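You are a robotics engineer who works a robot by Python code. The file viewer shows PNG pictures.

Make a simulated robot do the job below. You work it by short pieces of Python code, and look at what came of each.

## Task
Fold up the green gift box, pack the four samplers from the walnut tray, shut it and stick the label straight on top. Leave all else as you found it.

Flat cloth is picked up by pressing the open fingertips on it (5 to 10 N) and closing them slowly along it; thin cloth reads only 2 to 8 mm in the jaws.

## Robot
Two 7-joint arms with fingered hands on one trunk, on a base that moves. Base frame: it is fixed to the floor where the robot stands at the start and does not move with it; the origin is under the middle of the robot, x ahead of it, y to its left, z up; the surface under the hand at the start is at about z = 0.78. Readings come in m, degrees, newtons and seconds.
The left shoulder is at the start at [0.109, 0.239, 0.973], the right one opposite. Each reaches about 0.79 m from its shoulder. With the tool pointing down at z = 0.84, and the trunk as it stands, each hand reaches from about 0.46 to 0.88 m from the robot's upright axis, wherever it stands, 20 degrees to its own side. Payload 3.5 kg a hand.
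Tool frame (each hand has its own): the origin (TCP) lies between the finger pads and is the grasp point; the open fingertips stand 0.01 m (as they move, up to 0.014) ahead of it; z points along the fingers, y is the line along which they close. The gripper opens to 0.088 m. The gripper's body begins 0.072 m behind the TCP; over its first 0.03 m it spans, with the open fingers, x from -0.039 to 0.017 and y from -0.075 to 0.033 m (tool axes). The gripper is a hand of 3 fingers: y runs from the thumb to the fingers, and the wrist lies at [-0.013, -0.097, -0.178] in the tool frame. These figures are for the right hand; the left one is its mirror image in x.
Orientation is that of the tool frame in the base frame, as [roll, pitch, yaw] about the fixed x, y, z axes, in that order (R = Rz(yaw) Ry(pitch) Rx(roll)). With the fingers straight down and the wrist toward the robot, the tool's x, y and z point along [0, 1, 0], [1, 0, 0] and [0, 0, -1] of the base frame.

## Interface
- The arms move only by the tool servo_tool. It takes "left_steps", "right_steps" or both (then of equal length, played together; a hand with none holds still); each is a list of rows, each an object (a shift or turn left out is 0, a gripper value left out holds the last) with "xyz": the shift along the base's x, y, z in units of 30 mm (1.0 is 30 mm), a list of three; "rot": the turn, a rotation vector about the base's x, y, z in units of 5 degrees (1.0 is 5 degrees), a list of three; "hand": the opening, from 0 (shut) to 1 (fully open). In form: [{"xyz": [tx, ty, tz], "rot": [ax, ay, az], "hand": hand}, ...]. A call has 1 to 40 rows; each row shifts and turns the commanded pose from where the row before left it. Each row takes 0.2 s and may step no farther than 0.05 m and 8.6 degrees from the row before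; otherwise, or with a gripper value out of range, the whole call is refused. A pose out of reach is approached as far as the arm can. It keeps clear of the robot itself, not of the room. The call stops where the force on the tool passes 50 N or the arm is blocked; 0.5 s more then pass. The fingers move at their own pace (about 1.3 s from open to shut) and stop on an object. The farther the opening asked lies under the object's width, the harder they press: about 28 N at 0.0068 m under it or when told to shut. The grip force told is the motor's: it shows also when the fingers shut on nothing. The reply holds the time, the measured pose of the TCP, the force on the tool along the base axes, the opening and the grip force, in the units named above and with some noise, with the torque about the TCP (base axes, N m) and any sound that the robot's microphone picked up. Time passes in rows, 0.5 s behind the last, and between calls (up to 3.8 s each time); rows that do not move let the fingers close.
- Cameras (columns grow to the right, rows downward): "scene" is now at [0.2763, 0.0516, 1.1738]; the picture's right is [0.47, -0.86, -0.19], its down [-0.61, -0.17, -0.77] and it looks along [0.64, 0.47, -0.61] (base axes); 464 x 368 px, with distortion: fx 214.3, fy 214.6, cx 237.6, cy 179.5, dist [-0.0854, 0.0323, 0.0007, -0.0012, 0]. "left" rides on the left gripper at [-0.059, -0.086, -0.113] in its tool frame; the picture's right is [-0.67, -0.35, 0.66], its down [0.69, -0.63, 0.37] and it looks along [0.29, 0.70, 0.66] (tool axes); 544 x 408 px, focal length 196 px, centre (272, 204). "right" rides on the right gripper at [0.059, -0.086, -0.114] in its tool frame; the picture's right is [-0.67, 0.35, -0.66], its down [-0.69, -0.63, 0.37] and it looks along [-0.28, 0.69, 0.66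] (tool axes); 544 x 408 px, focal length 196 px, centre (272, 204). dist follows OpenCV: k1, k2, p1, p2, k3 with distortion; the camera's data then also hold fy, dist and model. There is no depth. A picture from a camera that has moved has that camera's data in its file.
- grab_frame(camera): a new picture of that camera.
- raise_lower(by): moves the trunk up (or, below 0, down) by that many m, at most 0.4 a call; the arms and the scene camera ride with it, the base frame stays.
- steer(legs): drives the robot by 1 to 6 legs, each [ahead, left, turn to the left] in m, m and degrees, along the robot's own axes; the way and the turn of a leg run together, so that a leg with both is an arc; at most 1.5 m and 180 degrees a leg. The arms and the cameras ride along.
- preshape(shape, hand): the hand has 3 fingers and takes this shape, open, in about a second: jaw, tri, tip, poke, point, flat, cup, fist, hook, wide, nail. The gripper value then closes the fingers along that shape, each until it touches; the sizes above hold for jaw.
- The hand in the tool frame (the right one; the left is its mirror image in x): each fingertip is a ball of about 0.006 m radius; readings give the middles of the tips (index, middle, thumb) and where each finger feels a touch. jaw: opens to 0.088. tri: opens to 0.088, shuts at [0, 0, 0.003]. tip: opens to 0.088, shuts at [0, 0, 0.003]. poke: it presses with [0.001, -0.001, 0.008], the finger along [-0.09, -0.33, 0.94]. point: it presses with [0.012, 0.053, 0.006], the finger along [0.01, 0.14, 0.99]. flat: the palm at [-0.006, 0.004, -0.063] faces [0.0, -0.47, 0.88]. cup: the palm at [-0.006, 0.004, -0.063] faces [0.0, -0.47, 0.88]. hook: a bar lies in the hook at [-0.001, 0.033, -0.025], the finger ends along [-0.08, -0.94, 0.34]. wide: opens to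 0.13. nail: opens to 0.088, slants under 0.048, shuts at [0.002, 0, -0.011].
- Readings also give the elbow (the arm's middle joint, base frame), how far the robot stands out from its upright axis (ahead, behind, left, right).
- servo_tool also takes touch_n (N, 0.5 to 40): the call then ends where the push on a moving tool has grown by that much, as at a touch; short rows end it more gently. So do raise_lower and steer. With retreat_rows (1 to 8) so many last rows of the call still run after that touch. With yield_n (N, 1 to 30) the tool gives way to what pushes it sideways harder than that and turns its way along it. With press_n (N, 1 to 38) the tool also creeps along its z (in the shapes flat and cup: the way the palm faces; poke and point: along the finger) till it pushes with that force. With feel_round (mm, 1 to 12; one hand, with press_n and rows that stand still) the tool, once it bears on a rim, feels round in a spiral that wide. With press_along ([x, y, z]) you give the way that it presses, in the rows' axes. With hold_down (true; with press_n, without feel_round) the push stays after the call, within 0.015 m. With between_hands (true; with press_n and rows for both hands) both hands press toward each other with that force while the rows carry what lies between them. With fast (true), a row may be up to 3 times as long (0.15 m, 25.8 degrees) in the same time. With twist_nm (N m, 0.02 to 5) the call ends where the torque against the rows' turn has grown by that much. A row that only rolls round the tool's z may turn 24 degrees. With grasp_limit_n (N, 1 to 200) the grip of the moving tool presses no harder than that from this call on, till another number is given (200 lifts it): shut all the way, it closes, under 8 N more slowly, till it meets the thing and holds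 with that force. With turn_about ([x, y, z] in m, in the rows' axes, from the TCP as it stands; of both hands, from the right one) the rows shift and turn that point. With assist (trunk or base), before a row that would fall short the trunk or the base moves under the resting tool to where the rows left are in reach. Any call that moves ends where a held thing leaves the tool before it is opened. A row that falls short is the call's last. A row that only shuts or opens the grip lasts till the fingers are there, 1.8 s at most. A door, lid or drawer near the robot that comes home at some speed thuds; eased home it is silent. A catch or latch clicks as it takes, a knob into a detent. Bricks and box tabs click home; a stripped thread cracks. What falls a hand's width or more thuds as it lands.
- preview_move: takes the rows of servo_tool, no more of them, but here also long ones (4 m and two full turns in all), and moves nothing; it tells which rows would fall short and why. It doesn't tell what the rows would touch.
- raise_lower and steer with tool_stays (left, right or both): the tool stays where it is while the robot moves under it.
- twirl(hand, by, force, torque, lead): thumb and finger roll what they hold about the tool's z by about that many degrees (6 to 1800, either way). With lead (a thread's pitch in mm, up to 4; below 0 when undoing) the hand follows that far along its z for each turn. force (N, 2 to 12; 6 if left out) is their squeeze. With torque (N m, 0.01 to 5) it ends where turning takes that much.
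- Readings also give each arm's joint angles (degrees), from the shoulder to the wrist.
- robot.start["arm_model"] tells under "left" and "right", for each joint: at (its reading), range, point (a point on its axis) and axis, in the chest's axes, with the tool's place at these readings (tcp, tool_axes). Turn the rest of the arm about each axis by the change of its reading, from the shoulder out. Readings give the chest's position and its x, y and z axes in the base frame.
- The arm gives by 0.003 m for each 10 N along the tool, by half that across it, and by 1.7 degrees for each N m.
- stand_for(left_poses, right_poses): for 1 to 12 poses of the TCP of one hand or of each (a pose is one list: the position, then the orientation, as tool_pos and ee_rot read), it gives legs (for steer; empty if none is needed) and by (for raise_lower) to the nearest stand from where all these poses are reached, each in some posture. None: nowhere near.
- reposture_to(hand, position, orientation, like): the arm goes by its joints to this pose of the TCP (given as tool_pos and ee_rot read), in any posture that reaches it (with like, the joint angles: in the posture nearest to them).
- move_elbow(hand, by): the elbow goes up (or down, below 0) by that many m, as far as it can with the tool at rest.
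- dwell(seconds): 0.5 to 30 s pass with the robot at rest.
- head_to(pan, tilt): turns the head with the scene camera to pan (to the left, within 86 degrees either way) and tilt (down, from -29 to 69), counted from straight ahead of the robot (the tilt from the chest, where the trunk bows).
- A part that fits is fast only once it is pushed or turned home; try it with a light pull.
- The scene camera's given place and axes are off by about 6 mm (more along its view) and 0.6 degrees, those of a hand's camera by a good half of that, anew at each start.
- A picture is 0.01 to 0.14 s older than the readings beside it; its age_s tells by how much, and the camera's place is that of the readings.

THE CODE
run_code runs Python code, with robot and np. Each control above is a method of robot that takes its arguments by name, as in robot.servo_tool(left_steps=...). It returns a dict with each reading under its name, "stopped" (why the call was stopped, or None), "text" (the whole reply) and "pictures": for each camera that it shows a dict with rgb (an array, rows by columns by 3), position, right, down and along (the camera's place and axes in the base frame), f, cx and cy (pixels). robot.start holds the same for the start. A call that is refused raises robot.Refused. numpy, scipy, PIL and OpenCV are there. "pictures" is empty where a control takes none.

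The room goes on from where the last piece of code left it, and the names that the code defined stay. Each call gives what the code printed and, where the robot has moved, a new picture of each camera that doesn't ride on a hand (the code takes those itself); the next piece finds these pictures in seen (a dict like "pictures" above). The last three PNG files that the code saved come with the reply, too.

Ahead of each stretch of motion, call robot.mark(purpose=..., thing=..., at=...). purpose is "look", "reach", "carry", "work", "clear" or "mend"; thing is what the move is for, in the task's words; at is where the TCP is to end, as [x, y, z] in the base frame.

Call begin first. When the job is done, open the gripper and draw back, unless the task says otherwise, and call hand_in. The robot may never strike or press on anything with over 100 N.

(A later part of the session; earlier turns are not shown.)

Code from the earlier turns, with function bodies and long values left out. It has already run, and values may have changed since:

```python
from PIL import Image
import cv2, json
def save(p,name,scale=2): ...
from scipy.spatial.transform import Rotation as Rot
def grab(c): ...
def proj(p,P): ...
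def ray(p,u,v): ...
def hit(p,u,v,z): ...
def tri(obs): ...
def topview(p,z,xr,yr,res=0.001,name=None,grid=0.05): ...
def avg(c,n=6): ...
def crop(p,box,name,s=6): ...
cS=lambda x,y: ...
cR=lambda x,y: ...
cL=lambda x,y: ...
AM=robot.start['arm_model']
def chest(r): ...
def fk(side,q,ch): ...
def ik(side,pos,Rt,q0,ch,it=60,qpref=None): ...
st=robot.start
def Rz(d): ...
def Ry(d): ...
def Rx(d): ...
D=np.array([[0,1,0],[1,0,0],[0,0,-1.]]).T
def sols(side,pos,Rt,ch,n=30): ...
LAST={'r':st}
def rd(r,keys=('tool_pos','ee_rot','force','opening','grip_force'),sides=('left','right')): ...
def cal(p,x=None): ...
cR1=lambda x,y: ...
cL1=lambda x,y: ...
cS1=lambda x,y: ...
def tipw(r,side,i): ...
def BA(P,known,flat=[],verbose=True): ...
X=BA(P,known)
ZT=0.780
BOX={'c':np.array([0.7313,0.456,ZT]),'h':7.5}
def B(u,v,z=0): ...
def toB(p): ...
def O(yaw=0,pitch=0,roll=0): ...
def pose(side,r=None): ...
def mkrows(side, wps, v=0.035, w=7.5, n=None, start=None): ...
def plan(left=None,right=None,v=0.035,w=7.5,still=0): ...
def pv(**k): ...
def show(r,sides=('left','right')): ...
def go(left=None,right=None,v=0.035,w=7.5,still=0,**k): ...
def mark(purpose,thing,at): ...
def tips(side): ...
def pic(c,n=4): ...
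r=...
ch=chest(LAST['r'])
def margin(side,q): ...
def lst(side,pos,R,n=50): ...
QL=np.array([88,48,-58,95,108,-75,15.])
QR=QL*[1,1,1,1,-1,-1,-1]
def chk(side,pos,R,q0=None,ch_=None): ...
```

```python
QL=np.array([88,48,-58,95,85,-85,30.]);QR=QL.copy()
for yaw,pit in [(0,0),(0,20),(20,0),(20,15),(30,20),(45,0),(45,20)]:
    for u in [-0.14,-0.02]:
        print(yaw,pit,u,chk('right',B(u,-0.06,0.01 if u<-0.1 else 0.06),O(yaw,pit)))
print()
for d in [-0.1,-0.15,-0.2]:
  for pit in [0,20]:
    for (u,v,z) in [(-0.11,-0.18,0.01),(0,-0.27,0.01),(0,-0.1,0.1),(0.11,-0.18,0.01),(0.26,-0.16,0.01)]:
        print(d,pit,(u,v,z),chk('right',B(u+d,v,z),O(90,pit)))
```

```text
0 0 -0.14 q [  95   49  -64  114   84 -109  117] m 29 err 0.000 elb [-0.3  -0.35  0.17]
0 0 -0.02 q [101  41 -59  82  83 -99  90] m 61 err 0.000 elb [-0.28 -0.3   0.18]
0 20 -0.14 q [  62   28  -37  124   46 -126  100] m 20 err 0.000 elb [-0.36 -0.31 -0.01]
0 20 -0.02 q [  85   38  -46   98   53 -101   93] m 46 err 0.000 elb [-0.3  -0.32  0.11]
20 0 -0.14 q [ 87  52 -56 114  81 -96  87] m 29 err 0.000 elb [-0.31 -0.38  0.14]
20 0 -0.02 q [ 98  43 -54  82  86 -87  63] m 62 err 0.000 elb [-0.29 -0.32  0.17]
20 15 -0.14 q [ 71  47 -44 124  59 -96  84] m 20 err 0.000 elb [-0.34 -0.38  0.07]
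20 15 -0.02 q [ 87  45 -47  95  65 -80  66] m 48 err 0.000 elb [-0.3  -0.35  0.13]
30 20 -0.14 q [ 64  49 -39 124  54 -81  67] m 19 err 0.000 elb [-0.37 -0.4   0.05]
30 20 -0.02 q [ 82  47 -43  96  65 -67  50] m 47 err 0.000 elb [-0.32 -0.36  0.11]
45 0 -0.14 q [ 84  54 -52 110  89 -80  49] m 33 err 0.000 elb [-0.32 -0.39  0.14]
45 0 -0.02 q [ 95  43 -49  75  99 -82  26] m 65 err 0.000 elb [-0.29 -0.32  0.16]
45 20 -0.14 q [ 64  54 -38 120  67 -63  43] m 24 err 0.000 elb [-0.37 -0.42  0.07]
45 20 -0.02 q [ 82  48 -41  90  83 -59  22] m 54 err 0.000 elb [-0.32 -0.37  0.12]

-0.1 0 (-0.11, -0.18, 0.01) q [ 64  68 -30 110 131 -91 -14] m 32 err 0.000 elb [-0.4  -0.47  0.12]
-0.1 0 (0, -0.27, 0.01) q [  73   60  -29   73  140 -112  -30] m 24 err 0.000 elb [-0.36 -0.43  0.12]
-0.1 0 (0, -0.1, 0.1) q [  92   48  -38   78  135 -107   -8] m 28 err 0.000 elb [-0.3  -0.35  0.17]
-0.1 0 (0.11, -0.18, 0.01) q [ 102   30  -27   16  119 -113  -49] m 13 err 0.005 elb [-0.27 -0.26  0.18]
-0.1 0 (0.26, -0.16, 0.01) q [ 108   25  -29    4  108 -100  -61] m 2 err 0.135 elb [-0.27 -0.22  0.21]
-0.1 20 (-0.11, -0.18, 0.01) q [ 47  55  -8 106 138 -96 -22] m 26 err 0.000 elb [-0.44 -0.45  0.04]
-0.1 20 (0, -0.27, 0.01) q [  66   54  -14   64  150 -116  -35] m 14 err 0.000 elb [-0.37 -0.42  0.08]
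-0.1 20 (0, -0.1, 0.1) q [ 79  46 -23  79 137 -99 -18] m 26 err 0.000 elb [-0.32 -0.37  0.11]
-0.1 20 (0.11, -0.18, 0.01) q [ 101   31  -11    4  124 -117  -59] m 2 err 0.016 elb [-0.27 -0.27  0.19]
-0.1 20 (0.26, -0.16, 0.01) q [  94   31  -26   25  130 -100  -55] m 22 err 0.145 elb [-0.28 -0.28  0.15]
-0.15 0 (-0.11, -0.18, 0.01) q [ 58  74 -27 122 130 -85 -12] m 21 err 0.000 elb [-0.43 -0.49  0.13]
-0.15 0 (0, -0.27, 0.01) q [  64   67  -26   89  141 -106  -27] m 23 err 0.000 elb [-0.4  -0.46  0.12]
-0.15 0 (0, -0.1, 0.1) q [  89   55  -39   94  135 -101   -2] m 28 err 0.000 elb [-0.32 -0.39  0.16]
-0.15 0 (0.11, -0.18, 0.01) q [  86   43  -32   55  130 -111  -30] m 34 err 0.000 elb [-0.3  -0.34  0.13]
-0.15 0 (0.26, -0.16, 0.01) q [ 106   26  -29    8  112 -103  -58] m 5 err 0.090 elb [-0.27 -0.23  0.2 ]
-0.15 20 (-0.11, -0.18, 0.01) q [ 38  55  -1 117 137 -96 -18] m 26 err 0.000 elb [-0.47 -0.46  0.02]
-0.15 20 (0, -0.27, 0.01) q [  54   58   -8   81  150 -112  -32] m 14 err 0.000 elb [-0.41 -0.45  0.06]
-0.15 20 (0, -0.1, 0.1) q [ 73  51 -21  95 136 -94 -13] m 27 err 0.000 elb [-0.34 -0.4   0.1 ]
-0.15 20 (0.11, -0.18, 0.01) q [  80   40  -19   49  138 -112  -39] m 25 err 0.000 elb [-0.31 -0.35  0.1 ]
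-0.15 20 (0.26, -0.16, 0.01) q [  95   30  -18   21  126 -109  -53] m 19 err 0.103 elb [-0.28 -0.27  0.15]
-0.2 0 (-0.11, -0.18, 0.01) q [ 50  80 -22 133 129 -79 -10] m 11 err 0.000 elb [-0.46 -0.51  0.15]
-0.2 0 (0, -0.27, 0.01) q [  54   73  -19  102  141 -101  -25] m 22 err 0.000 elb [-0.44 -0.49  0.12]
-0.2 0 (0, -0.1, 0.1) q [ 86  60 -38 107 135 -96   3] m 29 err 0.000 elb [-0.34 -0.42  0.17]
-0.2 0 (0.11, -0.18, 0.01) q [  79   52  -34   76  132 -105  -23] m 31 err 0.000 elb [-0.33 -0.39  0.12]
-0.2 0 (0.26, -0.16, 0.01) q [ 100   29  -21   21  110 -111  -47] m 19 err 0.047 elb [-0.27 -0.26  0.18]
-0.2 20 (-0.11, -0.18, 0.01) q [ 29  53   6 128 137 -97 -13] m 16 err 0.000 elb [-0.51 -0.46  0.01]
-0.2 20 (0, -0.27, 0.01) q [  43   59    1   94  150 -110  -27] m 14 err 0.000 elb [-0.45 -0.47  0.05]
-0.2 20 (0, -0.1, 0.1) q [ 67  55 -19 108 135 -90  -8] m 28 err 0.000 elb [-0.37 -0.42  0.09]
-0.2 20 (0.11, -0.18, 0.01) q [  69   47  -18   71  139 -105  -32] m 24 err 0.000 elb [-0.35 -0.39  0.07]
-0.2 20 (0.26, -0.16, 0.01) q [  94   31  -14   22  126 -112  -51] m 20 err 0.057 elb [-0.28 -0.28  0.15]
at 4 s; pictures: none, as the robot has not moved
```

```python
def simj(side,pos,R):
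    qp=QL
    q1,e=ik(side,pos,R,qp,ch,60,qp); q0=np.array(LAST['r'][side+'_joint angles'])
    print(side,np.round(q1),e)
    for a in np.linspace(0,1,9):
        p,Rr,P_,A=fk(side,q0*(1-a)+q1*a,ch); cam=p+Rr@np.array([0.059*(1 if side=='right' else -1),-0.086,-0.114])
        print(np.round(toB(p),2),'cam',np.round(toB(cam),2),'wr',np.round(toB(P_[5]),2),'el',np.round(toB(P_[3]),2))
    return q1
pR,RR=B(-0.19,-0.08,0.11),O(20,10); pL,RL=B(-0.03,0.10,0.12),O(-55)
qR=simj('right',pR,RR); qL=simj('left',pL,RL)
```

```text
right [ 97.  65. -53. 132.  88. -99.  99.] 1.3414680353288904e-16
[-0.25  0.05  0.13] cam [-0.33  0.11  0.25] wr [-0.35  0.04  0.31] el [-0.34 -0.24  0.4 ]
[-0.33  0.1   0.12] cam [-0.33  0.11  0.28] wr [-0.34  0.02  0.31] el [-0.32 -0.26  0.37]
[-0.38  0.15  0.17] cam [-0.31  0.09  0.3 ] wr [-0.33  0.    0.3 ] el [-0.31 -0.28  0.35]
[-0.37  0.17  0.25] cam [-0.27  0.06  0.29] wr [-0.32 -0.02  0.3 ] el [-0.3  -0.3   0.32]
[-0.31  0.16  0.3 ] cam [-0.26  0.02  0.26] wr [-0.32 -0.04  0.3 ] el [-0.3  -0.33  0.3 ]
[-0.23  0.12  0.3 ] cam [-0.27 -0.01  0.22] wr [-0.31 -0.06  0.29] el [-0.31 -0.35  0.27]
[-0.17  0.06  0.25] cam [-0.3  -0.03  0.21] wr [-0.31 -0.09  0.28] el [-0.31 -0.37  0.25]
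[-0.16 -0.01  0.18] cam [-0.31 -0.04  0.21] wr [-0.3  -0.11  0.28] el [-0.32 -0.39  0.23]
[-0.19 -0.08  0.11] cam [-0.31 -0.06  0.21] wr [-0.3  -0.14  0.27] el [-0.34 -0.42  0.21]
left [ 98.  49. -44.  75. 113. -91.  18.] 1.9929161334883818e-16
[-0.34  0.4   0.13] cam [-0.42  0.35  0.24] wr [-0.43  0.42  0.31] el [-0.67  0.54  0.2 ]
[-0.3   0.42  0.11] cam [-0.39  0.38  0.23] wr [-0.41  0.46  0.28] el [-0.65  0.54  0.15]
[-0.26  0.41  0.09] cam [-0.36  0.4   0.21] wr [-0.36  0.49  0.25] el [-0.6   0.54  0.1 ]
[-0.21  0.39  0.07] cam [-0.31  0.39  0.19] wr [-0.31  0.49  0.22] el [-0.55  0.53  0.07]
[-0.16  0.34  0.06] cam [-0.26  0.37  0.18] wr [-0.24  0.46  0.2 ] el [-0.48  0.5   0.05]
[-0.11  0.27  0.06] cam [-0.21  0.32  0.17] wr [-0.18  0.41  0.2 ] el [-0.42  0.48  0.06]
[-0.08  0.21  0.07] cam [-0.17  0.26  0.18] wr [-0.13  0.34  0.22] el [-0.36  0.44  0.09]
[-0.05  0.14  0.09] cam [-0.14  0.19  0.2 ] wr [-0.09  0.26  0.25] el [-0.31  0.4   0.13]
[-0.03  0.1   0.12] cam [-0.13  0.14  0.23] wr [-0.08  0.19  0.3 ] el [-0.28  0.36  0.19]
at 4 s; pictures: none, as the robot has not moved
```

```python
def eul(R): return [float(x) for x in Rot.from_matrix(R).as_euler('xyz',degrees=True)]
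pR=B(-0.17,-0.09,0.10)
mark('reach','green gift box, front wall',pR)
r=show(robot.reposture_to(hand='right',position=list(map(float,pR)),orientation=eul(RR),like=[88,55,-50,122,78,-97,92]))
mark('reach','green gift box, base',pL)
r=show(robot.reposture_to(hand='left',position=list(map(float,pL)),orientation=eul(RL),like=list(map(float,qL))))
r=show(robot.preshape(shape='nail',hand='right'))
print(r['right_fingertips'])
S2=pic('scene');L2=pic('left');R2=pic('right')
save(S2,'a.png',3);save(L2,'b.png');save(R2,'c.png')
```

```text
t 8.7 stopped: None
  left box [-332.5  405.3  123.6] F [ 0.3 -0.  -0.3] open 0.0877 grip 0.0 q [-35.6, 75.8, 83.4, 138.3, 120.0, -93.1, 58.3] elb [-0.0046, 0.9073, 0.9767]
  right box [-170.3  -89.2  100.9] F [-0.3  0.2  0.1] open 0.0877 grip 0.1 q [86.9, 61.0, -42.9, 129.3, 86.6, -102.7, 92.6] elb [0.4521, -0.0018, 0.9505]
t 13.1 stopped: None
  left box [-30.3 100.1 119.2] F [-0.1  0.9  1.1] open 0.0878 grip 0.0 q [97.8, 49.8, -43.2, 76.7, 113.0, -91.9, 19.1] elb [0.4055, 0.7732, 0.9716]
  right box [-171.1  -92.2  100.3] F [ 0.2 -0.7  0.3] open 0.0877 grip 0.0 q [87.4, 61.2, -42.9, 129.6, 87.2, -103.3, 93.1] elb [0.4527, 0.0049, 0.9531]
t 14.0 stopped: None
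  left box [-30.5 100.3 119.2] F [-0.3 -0.5 -0.2] open 0.0878 grip 0.1 q [97.8, 49.8, -43.2, 76.7, 113.0, -91.9, 19.2] elb [0.4049, 0.7743, 0.9712]
  right box [-171.1  -92.1  100.3] F [ 0.7  0.5 -0.4] open 0.0877 grip 0.1 q [87.4, 61.2, -42.9, 129.6, 87.2, -103.3, 93.1] elb [0.4527, 0.0049, 0.9531]
[[0.0007, 0.0487, 0.0021], [-0.0072, -0.0034, -0.038], [-0.0003, -0.0504, 0.0011]]
at 14 s; pictures: scene, a.png, b.png, c.png
```

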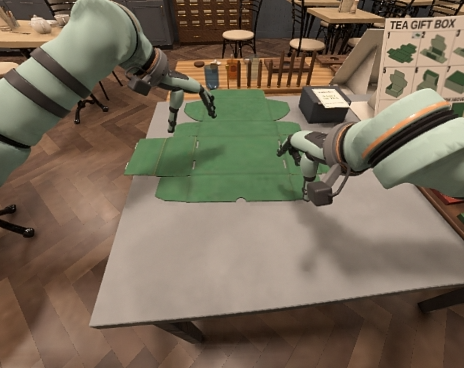

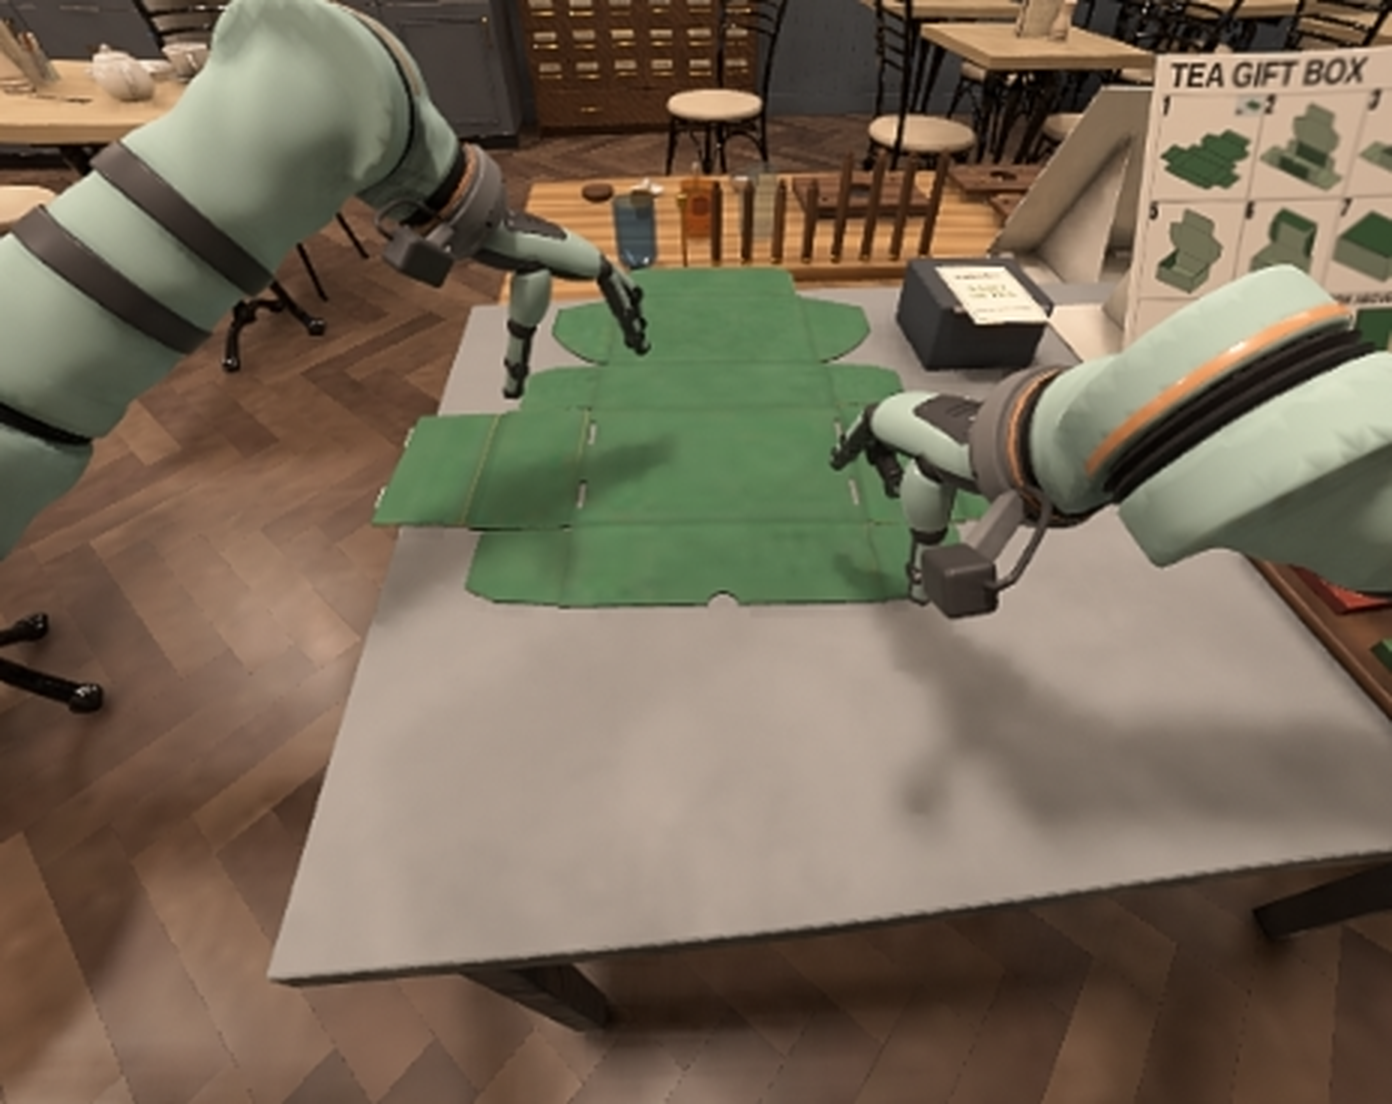

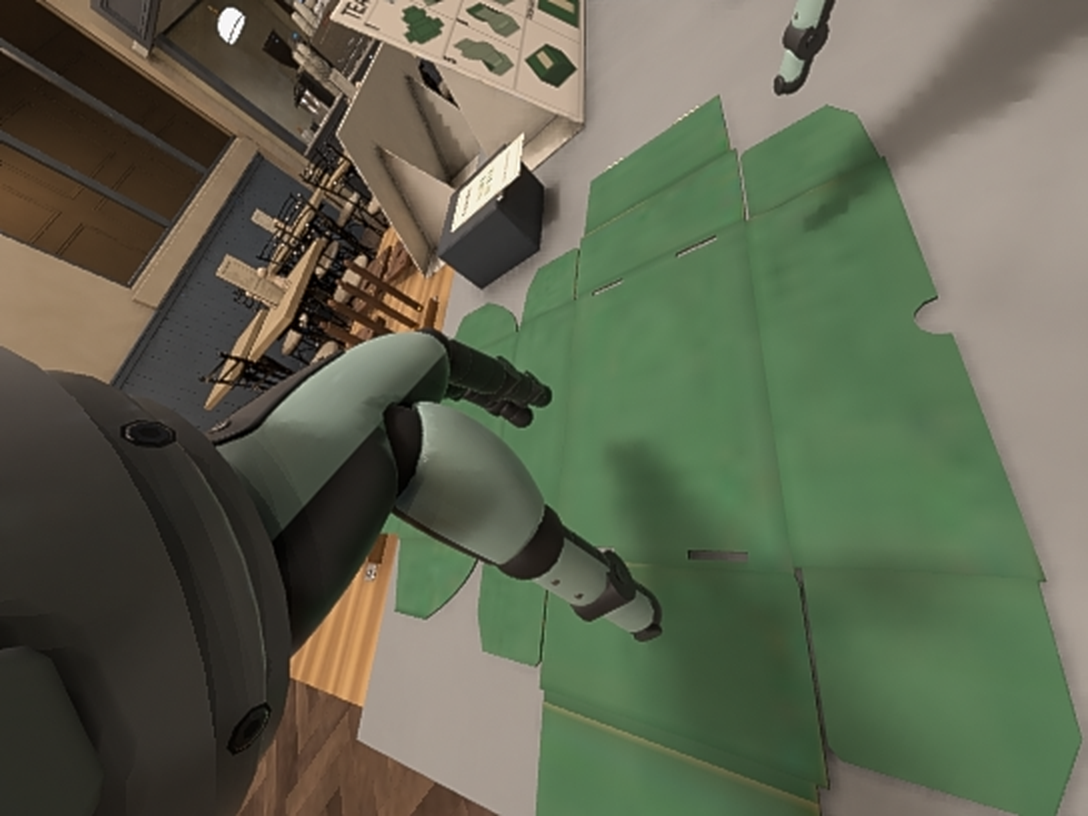

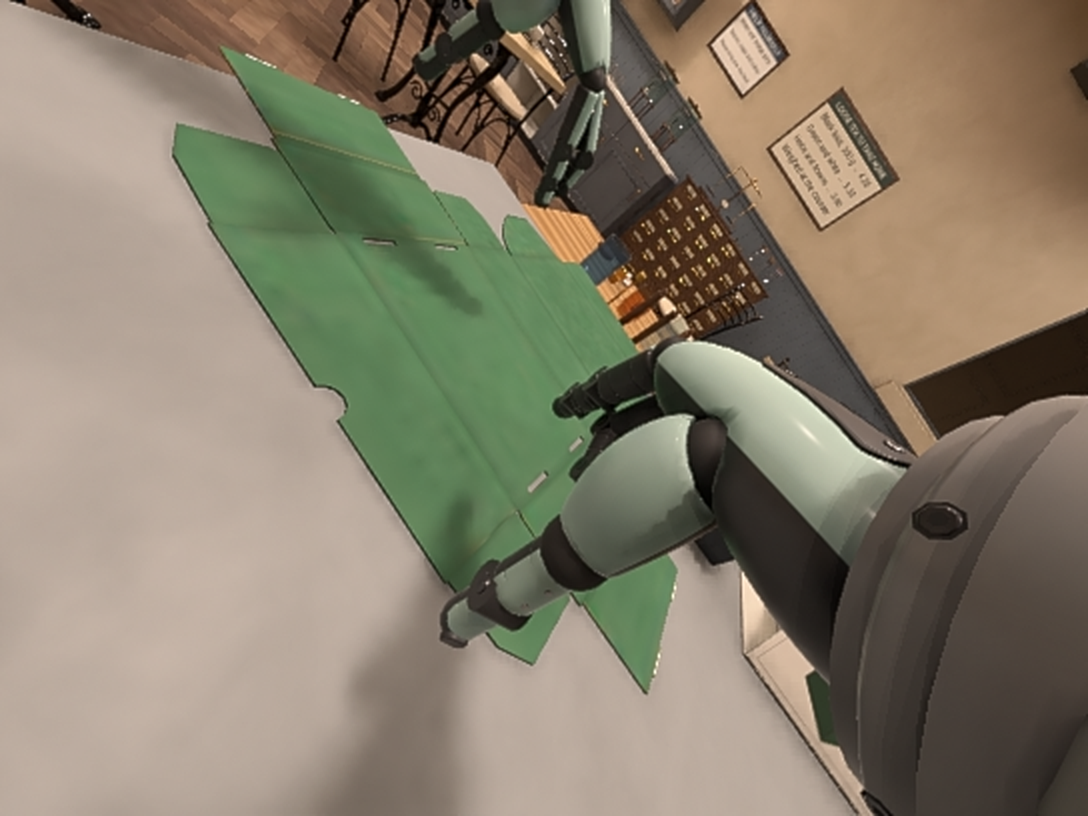

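```python
mark('reach','green gift box, base and front wall',B(0.025,0.06,0.01))
r=go(left=[(B(0.02,0.06,0.05),O(-55),0.7),(B(0.025,0.06,0.022),None,0.7,0.02)],right=[(B(-0.15,-0.06,0.035),O(15,12),0.42)],v=0.03)
print(tips('left'),r['right_fingertips'],tips('right'))
r=go(left=[(B(0.025,0.06,0.0),None)],v=0.003,touch_n=4)
print(tips('left'))
S2=pic('scene');L2=pic('left');R2=pic('right')
crop(S2,(120,80,360,240),'a.png',5);save(L2,'b.png');crop(R2,(180,140,380,340),'c.png',5)
```

```text
t 15.7 stopped: None
  left box [23.3 58.4 22.4] F [-0.4  0.2 -0.1] open 0.062 grip 0.0 q [95.2, 35.0, -44.8, 56.8, 101.0, -80.7, 4.0] elb [0.4286, 0.7092, 0.9318]
  right box [-149.1  -58.    34.7] F [-0.7 -0.5  0. ] open 0.041 grip 0.0 q [82.8, 51.1, -51.1, 125.8, 69.7, -105.0, 100.1] elb [0.4658, 0.0377, 0.903]
  | left joints allow a turn about the tool's z of: [20.0, -110.0]
  | right joints allow a turn about the tool's z of: [40.0, -170.0]
[[39.2 27.4 18. ]
 [51.8 34.  19.8]
 [ 4.3 87.6 19.4]] [[0.0008, 0.0259, -0.0109], [-0.0071, -0.0034, -0.0384], [-0.0003, -0.0271, -0.0111]] [[-127.   -51.3   50.8]
 [-158.2  -67.7   71.6]
 [-176.8  -65.8   39.9]]
t 17.4 stopped: stopped in row 6 (left hand): the force on the tool changed by as much as was asked; the commanded pose now lies on the row's line, as far along as the tool got
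  left box [27.  58.7 13.3] F [-0.8  0.1  3.4] open 0.0532 grip 10.4 q [94.4, 34.4, -44.5, 55.5, 100.4, -79.5, 2.2] elb [0.4279, 0.7104, 0.9247]
  right box [-148.8  -58.4   35.1] F [-0.1 -0.1  1. ] open 0.0372 grip 0.0 q [82.8, 51.1, -51.0, 125.5, 69.8, -104.8, 99.8] elb [0.4658, 0.0377, 0.903]
  | left_touch: [[-0.0077, 0.0356, 0.0099], -, [-0.0025, -0.0328, 0.01]]
  | left joints allow a turn about the tool's z of: [20.0, -110.0]
  | stopped in row 6 (left hand): the force on the tool changed by as much as was asked; the commanded pose now lies on the row's line, as far along as the tool got
[[41.2 29.9  9. ]
 [53.7 36.5 10. ]
 [10.6 82.3 10.2]]
at 17 s; pictures: scene, a.png, b.png, c.png
```

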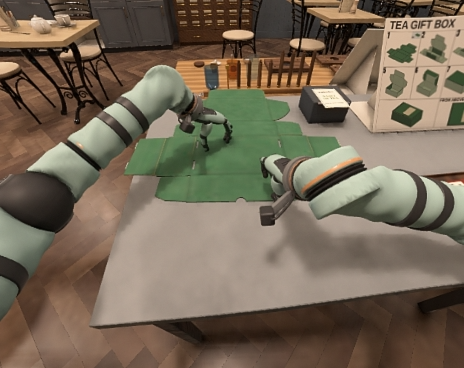

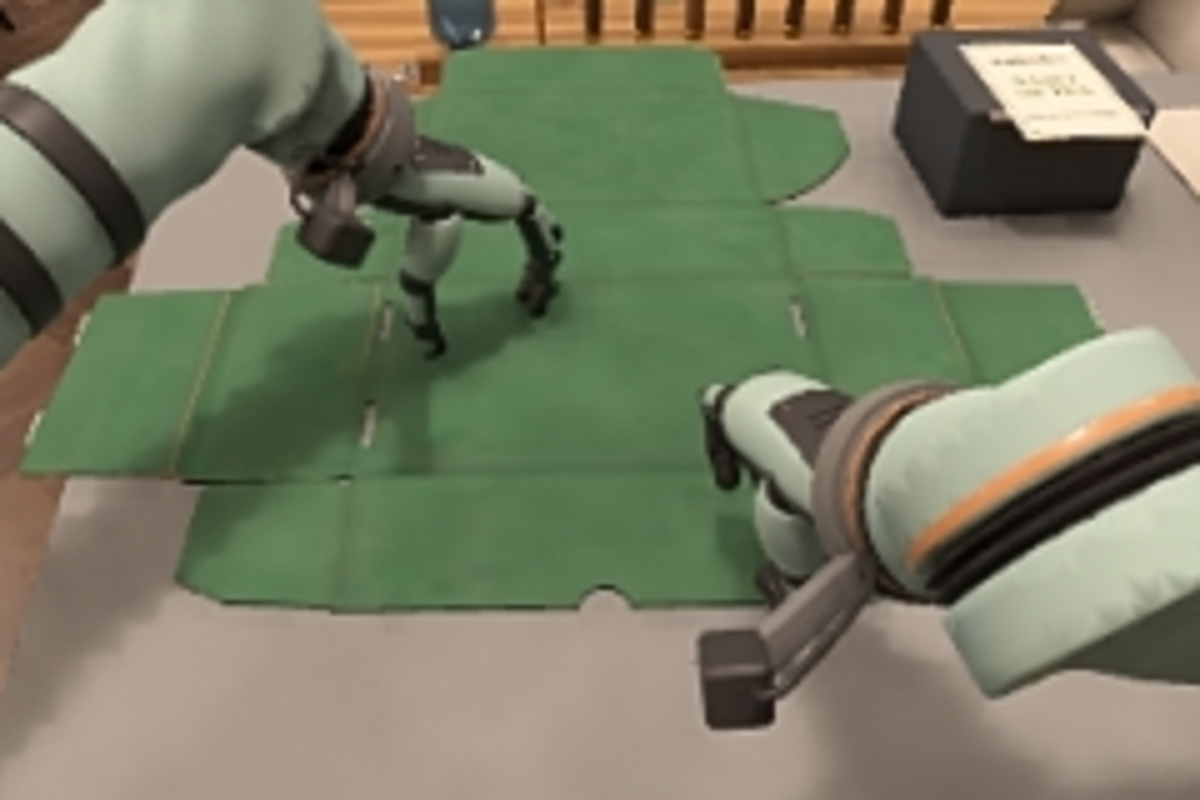

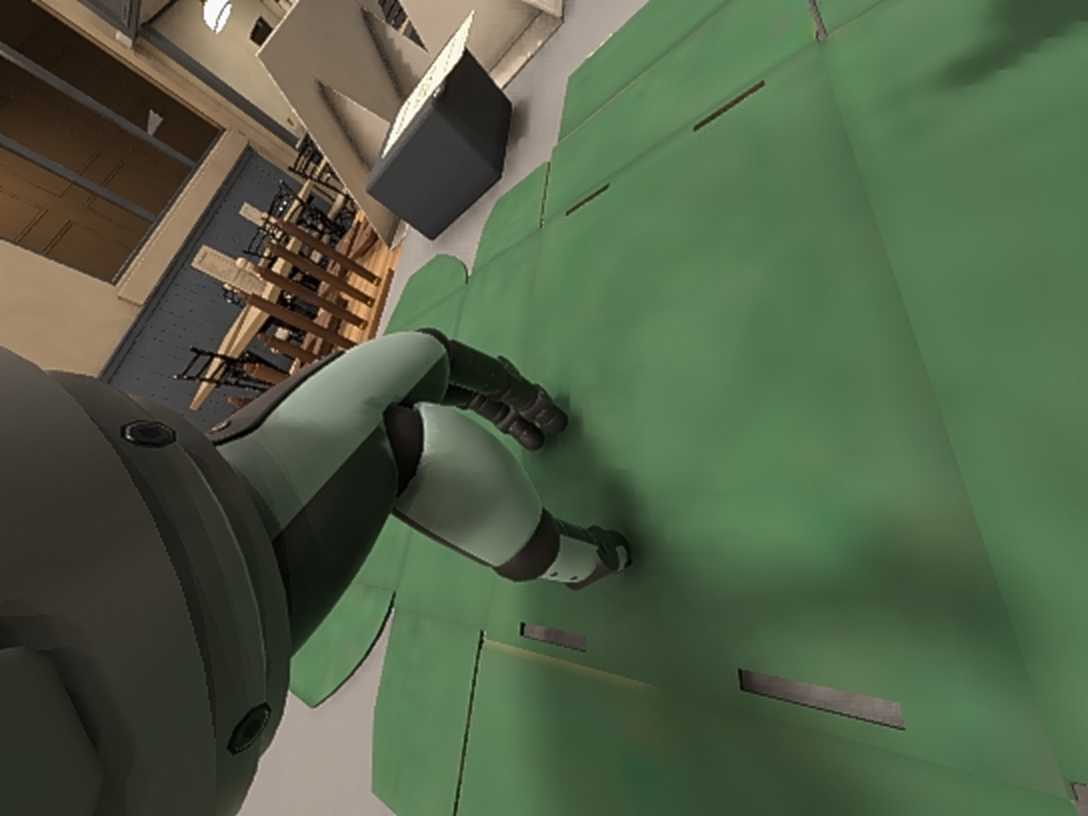

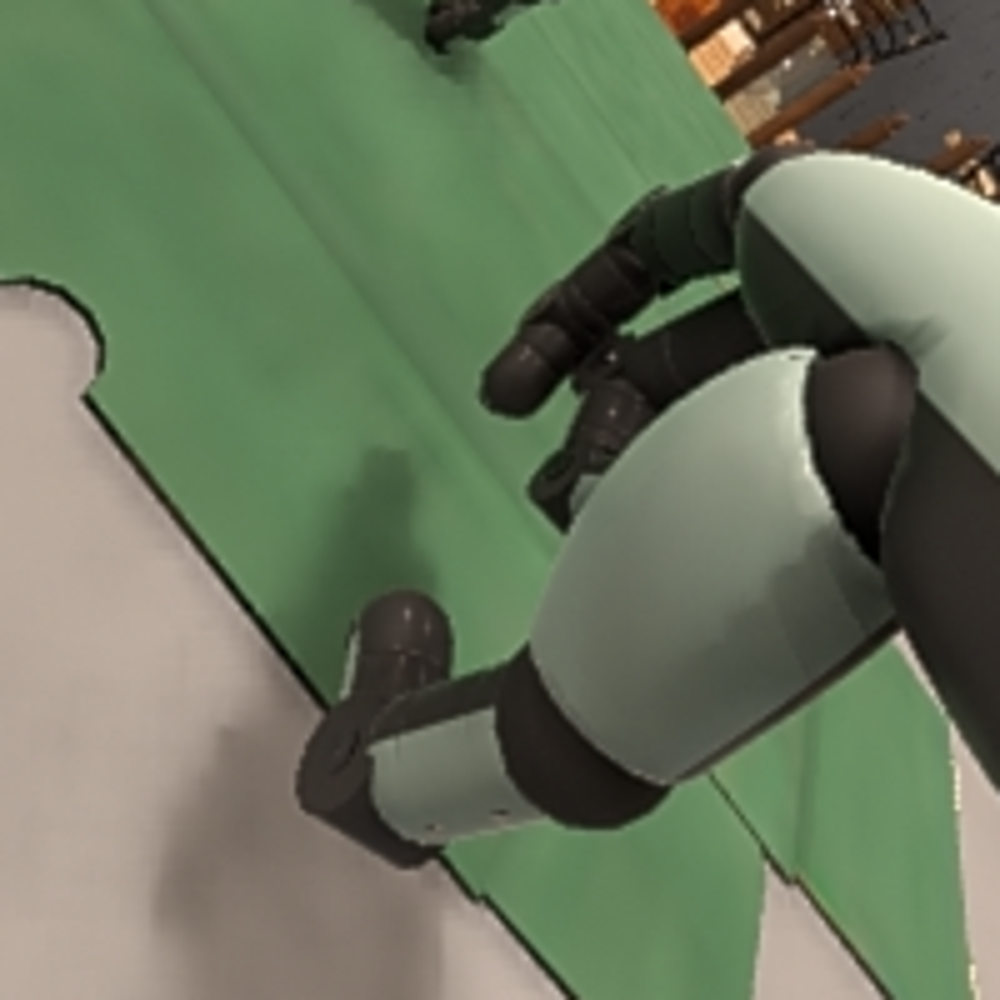

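```python
p,R=pose('right')
def tool_hit(pc,u,v,side,x0=0):
    p,R=pose(side); o=R.T@(pc['position']-p); d=R.T@ray(pc,u,v); return (o+d*(x0-o[0])/d[0])*1000
cc=lambda x,y:(180+x/5-.5,140+y/5-.5)
for nm,xy,x0 in [('tip',(403,635),0),('joint face',(333,765),0.006),('strip a',(355,632),0.004),('strip b',(345,697),0.004),('index tip',(515,383),0),('pip',(590,745),0)]:
    print(nm,tool_hit(R2,*cc(*xy),'right',x0))
R2=pic('right',10)
crop(R2,(230,240,300,320),'a.png',14)
for xy in [(88,398),(480,897),(575,995)]:
    print(toB(hit(R2,*cc(*xy),ZT+0.002))*1000)
```

```text
tip [  0.     -21.3198  -7.762 ]
joint face [  6.     -43.394  -16.2118]
strip a [  4.     -22.7526  -2.8575]
strip b [  4.     -32.967   -8.2081]
index tip [ 0.     27.9434 -6.8098]
pip [  0.     -40.0956 -47.2308]
[-156.3966  -12.2954    2.    ]
[-155.571  -116.6105    2.    ]
[-152.3706 -142.0682    2.    ]
at 17 s; pictures: a.png
```

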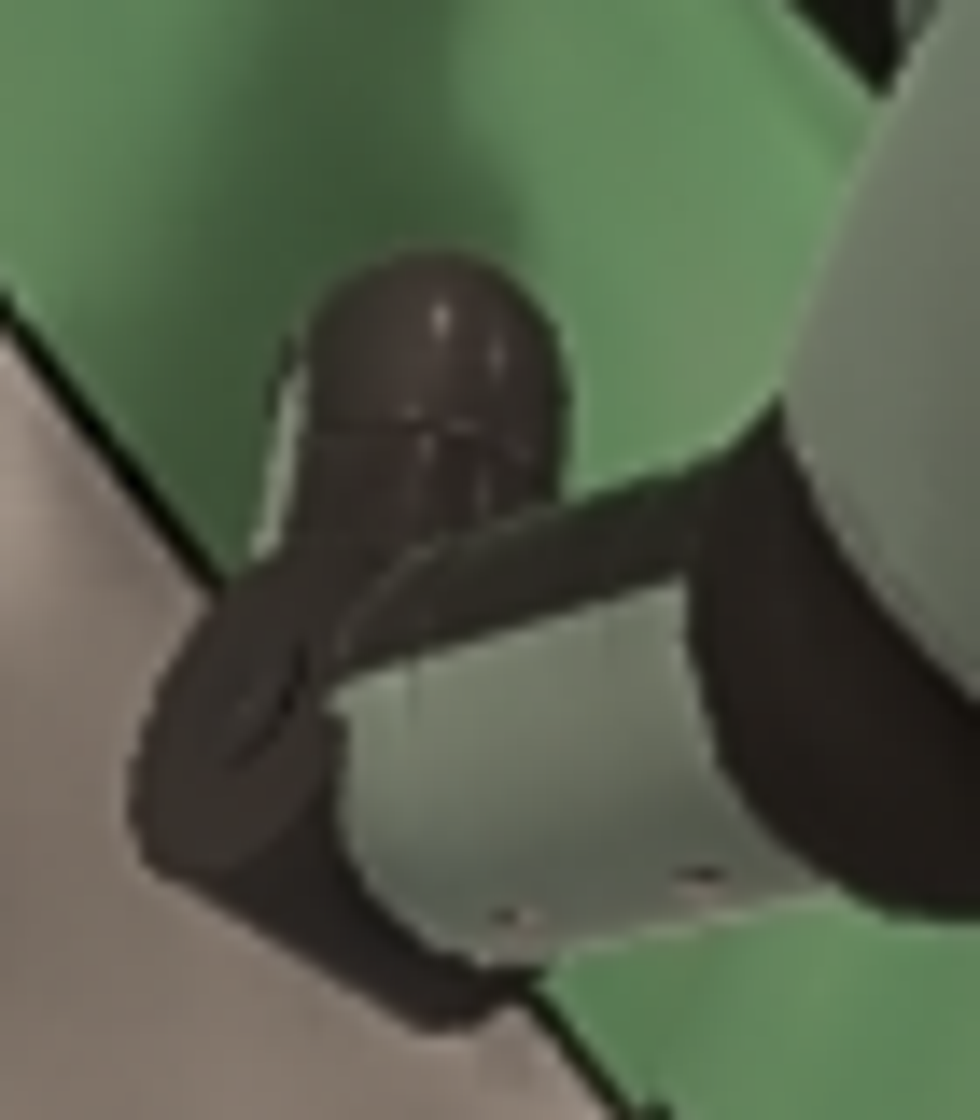

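```python
def tcp_for(side,i,tip,R): return np.asarray(tip)-R@np.array(LAST['r'][side+'_fingertips'][i])
Z=[{'xyz':[0,0,0]}]
mark('work','green gift box, hold the base',pose('left')[0])
r=show(robot.servo_tool(left_steps=Z*3,press_n=6,hold_down=True)); print(tips('left'))
Rn=O(8,5)
t=tcp_for('right',2,B(-0.169,-0.06,0.014),Rn)
mark('reach','green gift box, front wall',t)
r=go(right=[(t,Rn)],v=0.015)
r=go(right=[(t-[0,0,0.012],None)],v=0.002,touch_n=2)
print(tips('right'),r['right_fingertips'])
R2=pic('right');crop(R2,(180,140,380,340),'c.png',5)
```

```text
t 18.4 stopped: None
  left box [25.9 60.8 12.6] F [-1.8  1.8  5.2] open 0.058 grip 0.3 q [94.3, 34.3, -44.4, 55.4, 100.4, -79.4, 1.9] elb [0.4258, 0.7083, 0.9253]
  right box [-148.8  -57.6   35.4] F [-0.2  0.   1. ] open 0.0372 grip 0.1 q [82.7, 51.1, -51.0, 125.5, 69.8, -104.7, 99.8] elb [0.4658, 0.0377, 0.903]
  | left_mean force: [-0.7, 0.8, 4.75]
  | left_still pressing with: 6
  | left_touch: [[-0.0078, 0.0343, 0.0101], -, -]
  | right_mean force: [-0.07, -0.1, 0.04]
  | left joints allow a turn about the tool's z of: [20.0, -110.0]
[[40.  32.   8.3]
 [53.4 36.9  9.5]
 [ 6.4 88.6  9.3]]
t 19.1 stopped: stopped in row 2 (left hand): the held thing left the tool; the commanded pose is now the measured one
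  left box [27.  59.8 13. ] F [-0.5  1.1  4. ] open 0.0609 grip 0.0 q [94.2, 34.4, -44.5, 55.5, 100.2, -79.3, 2.0] elb [0.4258, 0.7083, 0.9253]
  right box [-148.9  -58.    34.9] F [-1.1 -0.4 -0.2] open 0.0372 grip 0.2 q [82.7, 51.1, -51.0, 125.6, 69.8, -104.8, 99.8] elb [0.4658, 0.0377, 0.903]
  | left_still pressing with: 6
  | left_touch: [-, [0.0074, 0.0361, 0.009], -]
  | right joints allow a turn about the tool's z of: [40.0, -170.0]
  | stopped in row 2 (left hand): the held thing left the tool; the commanded pose is now the measured one
t 23.5 stopped: stopped in row 19 (right hand): the force on the tool changed by as much as was asked; the commanded pose now lies on the row's line, as far along as the tool got
  left box [25.2 61.2 12.5] F [-1.6  1.3  5.2] open 0.0625 grip 0.1 q [94.0, 34.6, -44.4, 56.0, 100.1, -79.1, 2.1] elb [0.4262, 0.7123, 0.9245]
  right box [-144.8  -57.     0.6] F [-0.4 -0.8  1.6] open 0.0373 grip 0.0 q [78.4, 49.5, -52.9, 123.5, 62.3, -100.3, 97.2] elb [0.4568, 0.0356, 0.8799]
  | left_still pressing with: 6
  | left_touch: [-, [0.0068, 0.0369, 0.0098], -]
  | right_touch: [-, -, [-0.0018, -0.0268, -0.0054]]
  | right joints allow a turn about the tool's z of: [40.0, -300.0]
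  | stopped in row 19 (right hand): the force on the tool changed by as much as was asked; the commanded pose now lies on the row's line, as far along as the tool got
[[-123.5  -49.3   15.8]
 [-152.9  -66.3   39. ]
 [-171.3  -63.5    6.9]] [[0.0018, 0.0252, -0.0102], [-0.007, -0.0021, -0.0397], [0.0006, -0.0254, -0.0118]]
at 23 s; pictures: scene, c.png
```

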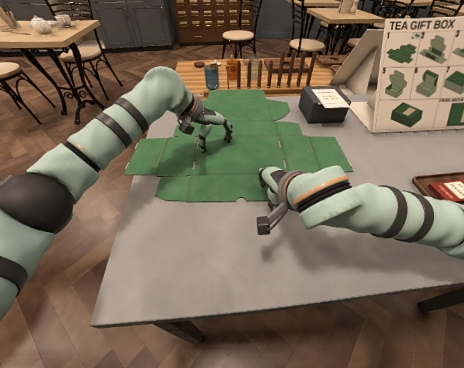

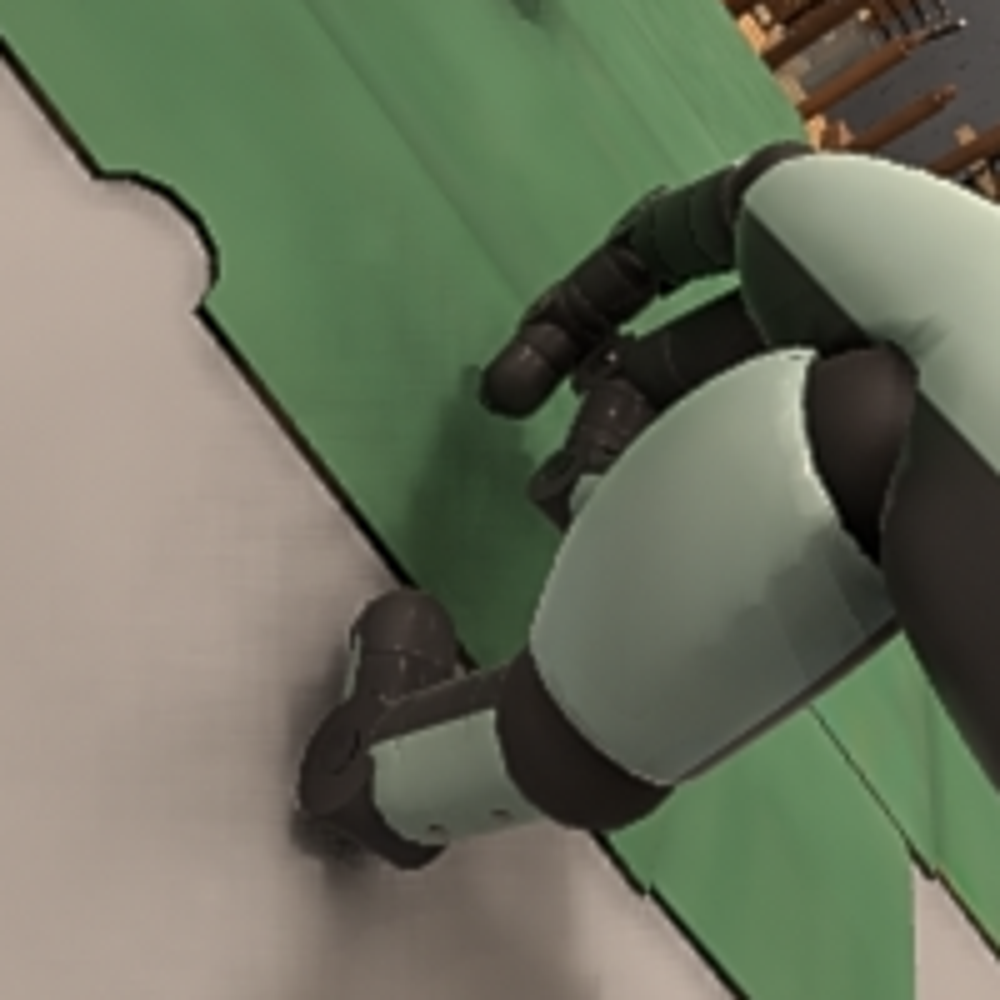

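```python
p,R=pose('right')
t=p+Rz(BOX['h'])@[0.017,0,0]
mark('work','green gift box, front wall',t)
r=go(right=[(t,None)],v=0.002,touch_n=4,press_n=2,press_along=[0,0,-1])
print(tips('right'),r['right_fingertips'])
R2=pic('right');crop(R2,(180,140,380,340),'c.png',5)
```

```text
t 25.4 stopped: stopped in row 8 (right hand): the force on the tool changed by as much as was asked; the commanded pose now lies on the row's line, as far along as the tool got
  left box [26.7 60.1 12.1] F [-0.2  1.5  8. ] open 0.0628 grip 0.0 q [94.0, 34.4, -44.4, 55.7, 100.0, -78.9, 1.8] elb [0.4251, 0.7088, 0.9248]
  right box [-132.8  -58.     0.6] F [-0.6  0.4  0.9] open 0.0378 grip 0.1 q [78.7, 49.3, -52.6, 121.2, 61.9, -98.3, 94.9] elb [0.4561, 0.0385, 0.8813]
  | left_still pressing with: 6
  | left_touch: [-, [0.0068, 0.0394, 0.0092], -]
  | right_touch: [-, -, [-0.002, -0.0246, -0.0052]]
  | right joints allow a turn about the tool's z of: [40.0, -300.0]
  | stopped in row 8 (right hand): the force on the tool changed by as much as was asked; the commanded pose now lies on the row's line, as far along as the tool got
[[-111.5  -50.3   15.8]
 [-140.9  -67.3   39. ]
 [-159.1  -62.8    7.9]] [[0.0018, 0.0252, -0.0102], [-0.007, -0.0021, -0.0397], [0.0022, -0.0246, -0.0126]]
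at 25 s; pictures: scene, c.png
```

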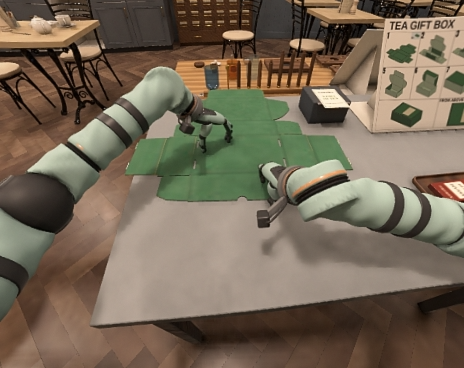

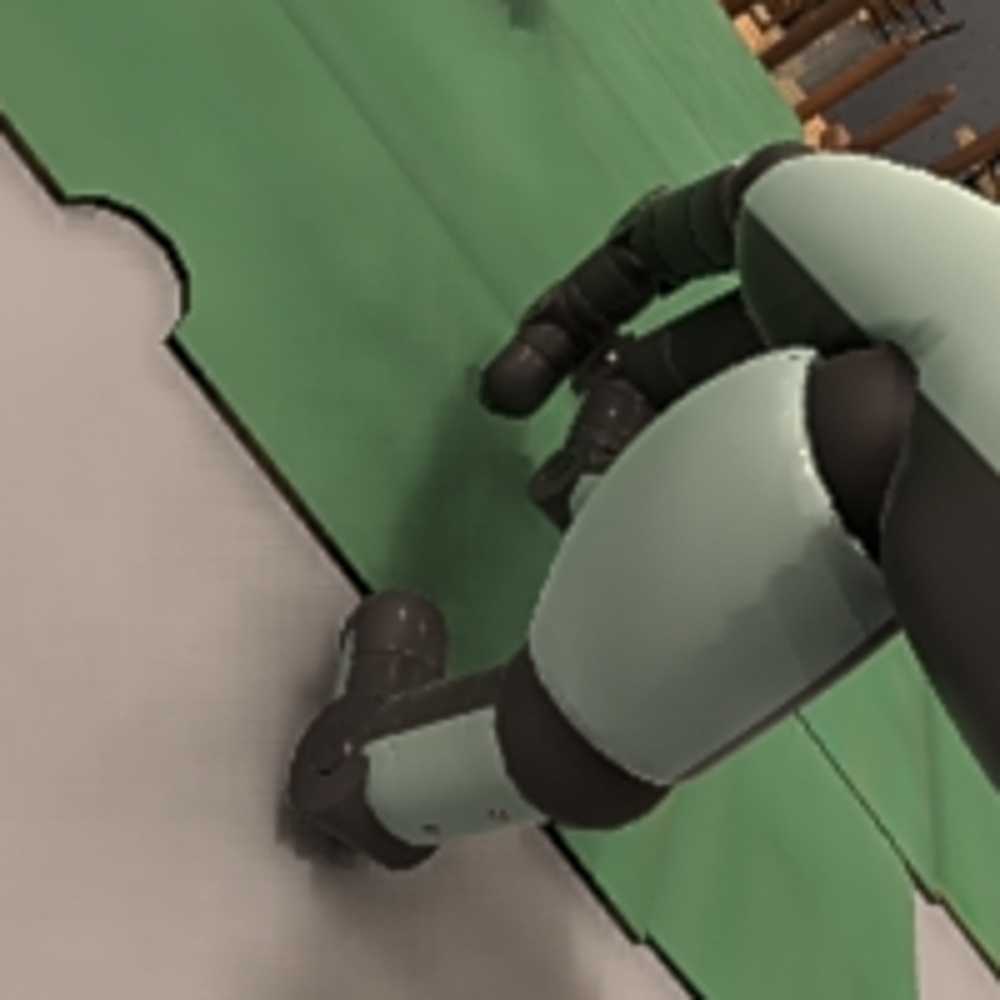

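```python
def line(im,p,Pts,s,off,col=(255,0,0),closed=True):
    Pts=np.array(Pts); n=len(Pts)
    for i in range(n if closed else n-1):
        seg=np.linspace(Pts[i],Pts[(i+1)%n],12); uv=(proj(p,seg)-off+0.5)*s
        if np.isnan(uv).any() or np.abs(uv).max()>2e4: continue
        cv2.polylines(im,[(uv*16).astype(np.int32)],False,col,1,cv2.LINE_AA,4)
G=dict(a=0.078,b=0.118,hf=0.0775,hb=0.0775,ho=0.081,st=0.007,hi=0.076,ear=0.071,lid=0.152,lb=0.111,tuck=0.066,tb=0.104,t=0.002)
ANG=dict(f=0,b=0,efl=0,efr=0,ebl=0,ebr=0,ol=0,orr=0,il=0,ir=0,lid=0,dl=0,dr=0,tk=0)
def T4(R=np.eye(3),t=(0,0,0)):
    M=np.eye(4);M[:3,:3]=R;M[:3,3]=t;return M
def panels(A=None):
    A={**ANG,**(A or {})};g=G;a,b=g['a'],g['b'];out={}
    W=T4(Rz(BOX['h']),BOX['c']+[0,0,g['t']])
    def add(n,M,pp): out[n]=np.array([(M@[x,y,0,1])[:3] for x,y in pp])
    add('base',W,[(-a,-b),(-a,b),(a,b),(a,-b)])
    for s,n in [(1,'l'),(-1,'r')]:
        for u in (-0.04,0.04): add('slot%s%d'%(n,u>0),W,[(u-.012,s*.111),(u+.012,s*.111),(u+.012,s*.116),(u-.012,s*.116)])
    F=W@T4(Ry(A['f']),(-a,0,0)); add('f',F,[(0,-b),(-g['hf'],-b),(-g['hf'],b),(0,b)])
    K=W@T4(Ry(-A['b']),(a,0,0)); add('b',K,[(0,-b),(g['hb'],-b),(g['hb'],b),(0,b)])
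    Ld=K@T4(Ry(-A['lid']),(g['hb'],0,0)); add('lid',Ld,[(0,-g['lb']),(g['lid'],-g['lb']),(g['lid'],g['lb']),(0,g['lb'])])
    Tk=Ld@T4(Ry(-A['tk']),(g['lid'],0,0)); add('tk',Tk,[(0,-g['tb']),(g['tuck'],-g['tb']),(g['tuck'],g['tb']),(0,g['tb'])])
    for s,n in [(1,'l'),(-1,'r')]:
        for M,sg,nm in [(F,-1,'ef'),(K,1,'eb')]:
            E=M@T4(Rx(s*A[nm+n]),(0,s*b,0)); add(nm+n,E,[(sg*.002,0),(sg*.002,s*g['ear']),(sg*.060,s*g['ear']),(sg*.073,s*.045),(sg*.074,0)])
        Oo=W@T4(Rx(s*A['ol' if s>0 else 'orr']),(0,s*b,0)); add('o'+n,Oo,[(-a,0),(-a,s*g['ho']),(a,s*g['ho']),(a,0)])
        St=Oo@T4(Rx(s*A['i'+n]/2),(0,s*g['ho'],0)); I=St@T4(Rx(s*A['i'+n]/2),(0,s*g['st'],0)); add('i'+n,I,[(-.074,0),(-.070,s*g['hi']),(.070,s*g['hi']),(.074,0)])
        Dd=Ld@T4(Rx(s*A['d'+n]),(0,s*g['lb'],0)); add('d'+n,Dd,[(0.002,0),(0.022,s*.032),(0.045,s*.055),(0.066,s*.067),(0.117,s*.067),(0.143,0)])
    return out
def over(p,name,box=None,s=3,A=None,extra=[],draw=True):
    H_,W_=p['rgb'].shape[:2]; box=box or (0,0,W_,H_)
    im=np.array(Image.fromarray(p['rgb']).crop(box).resize(((box[2]-box[0])*s,(box[3]-box[1])*s),Image.BICUBIC))
    if draw:
        for n,pp in panels(A).items(): line(im,p,pp,s,np.array(box[:2]))
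    for pp in extra: line(im,p,pp,s,np.array(box[:2]),(0,255,255))
    Image.fromarray(im).save(name)
S2=pic('scene');L2=pic('left');R2=pic('right',8)
over(S2,'a.png',(110,80,370,220),5);over(L2,'b.png',s=2);over(R2,'c.png',(80,0,420,408),3)
```

```text
at 25 s; pictures: a.png, b.png, c.png
```

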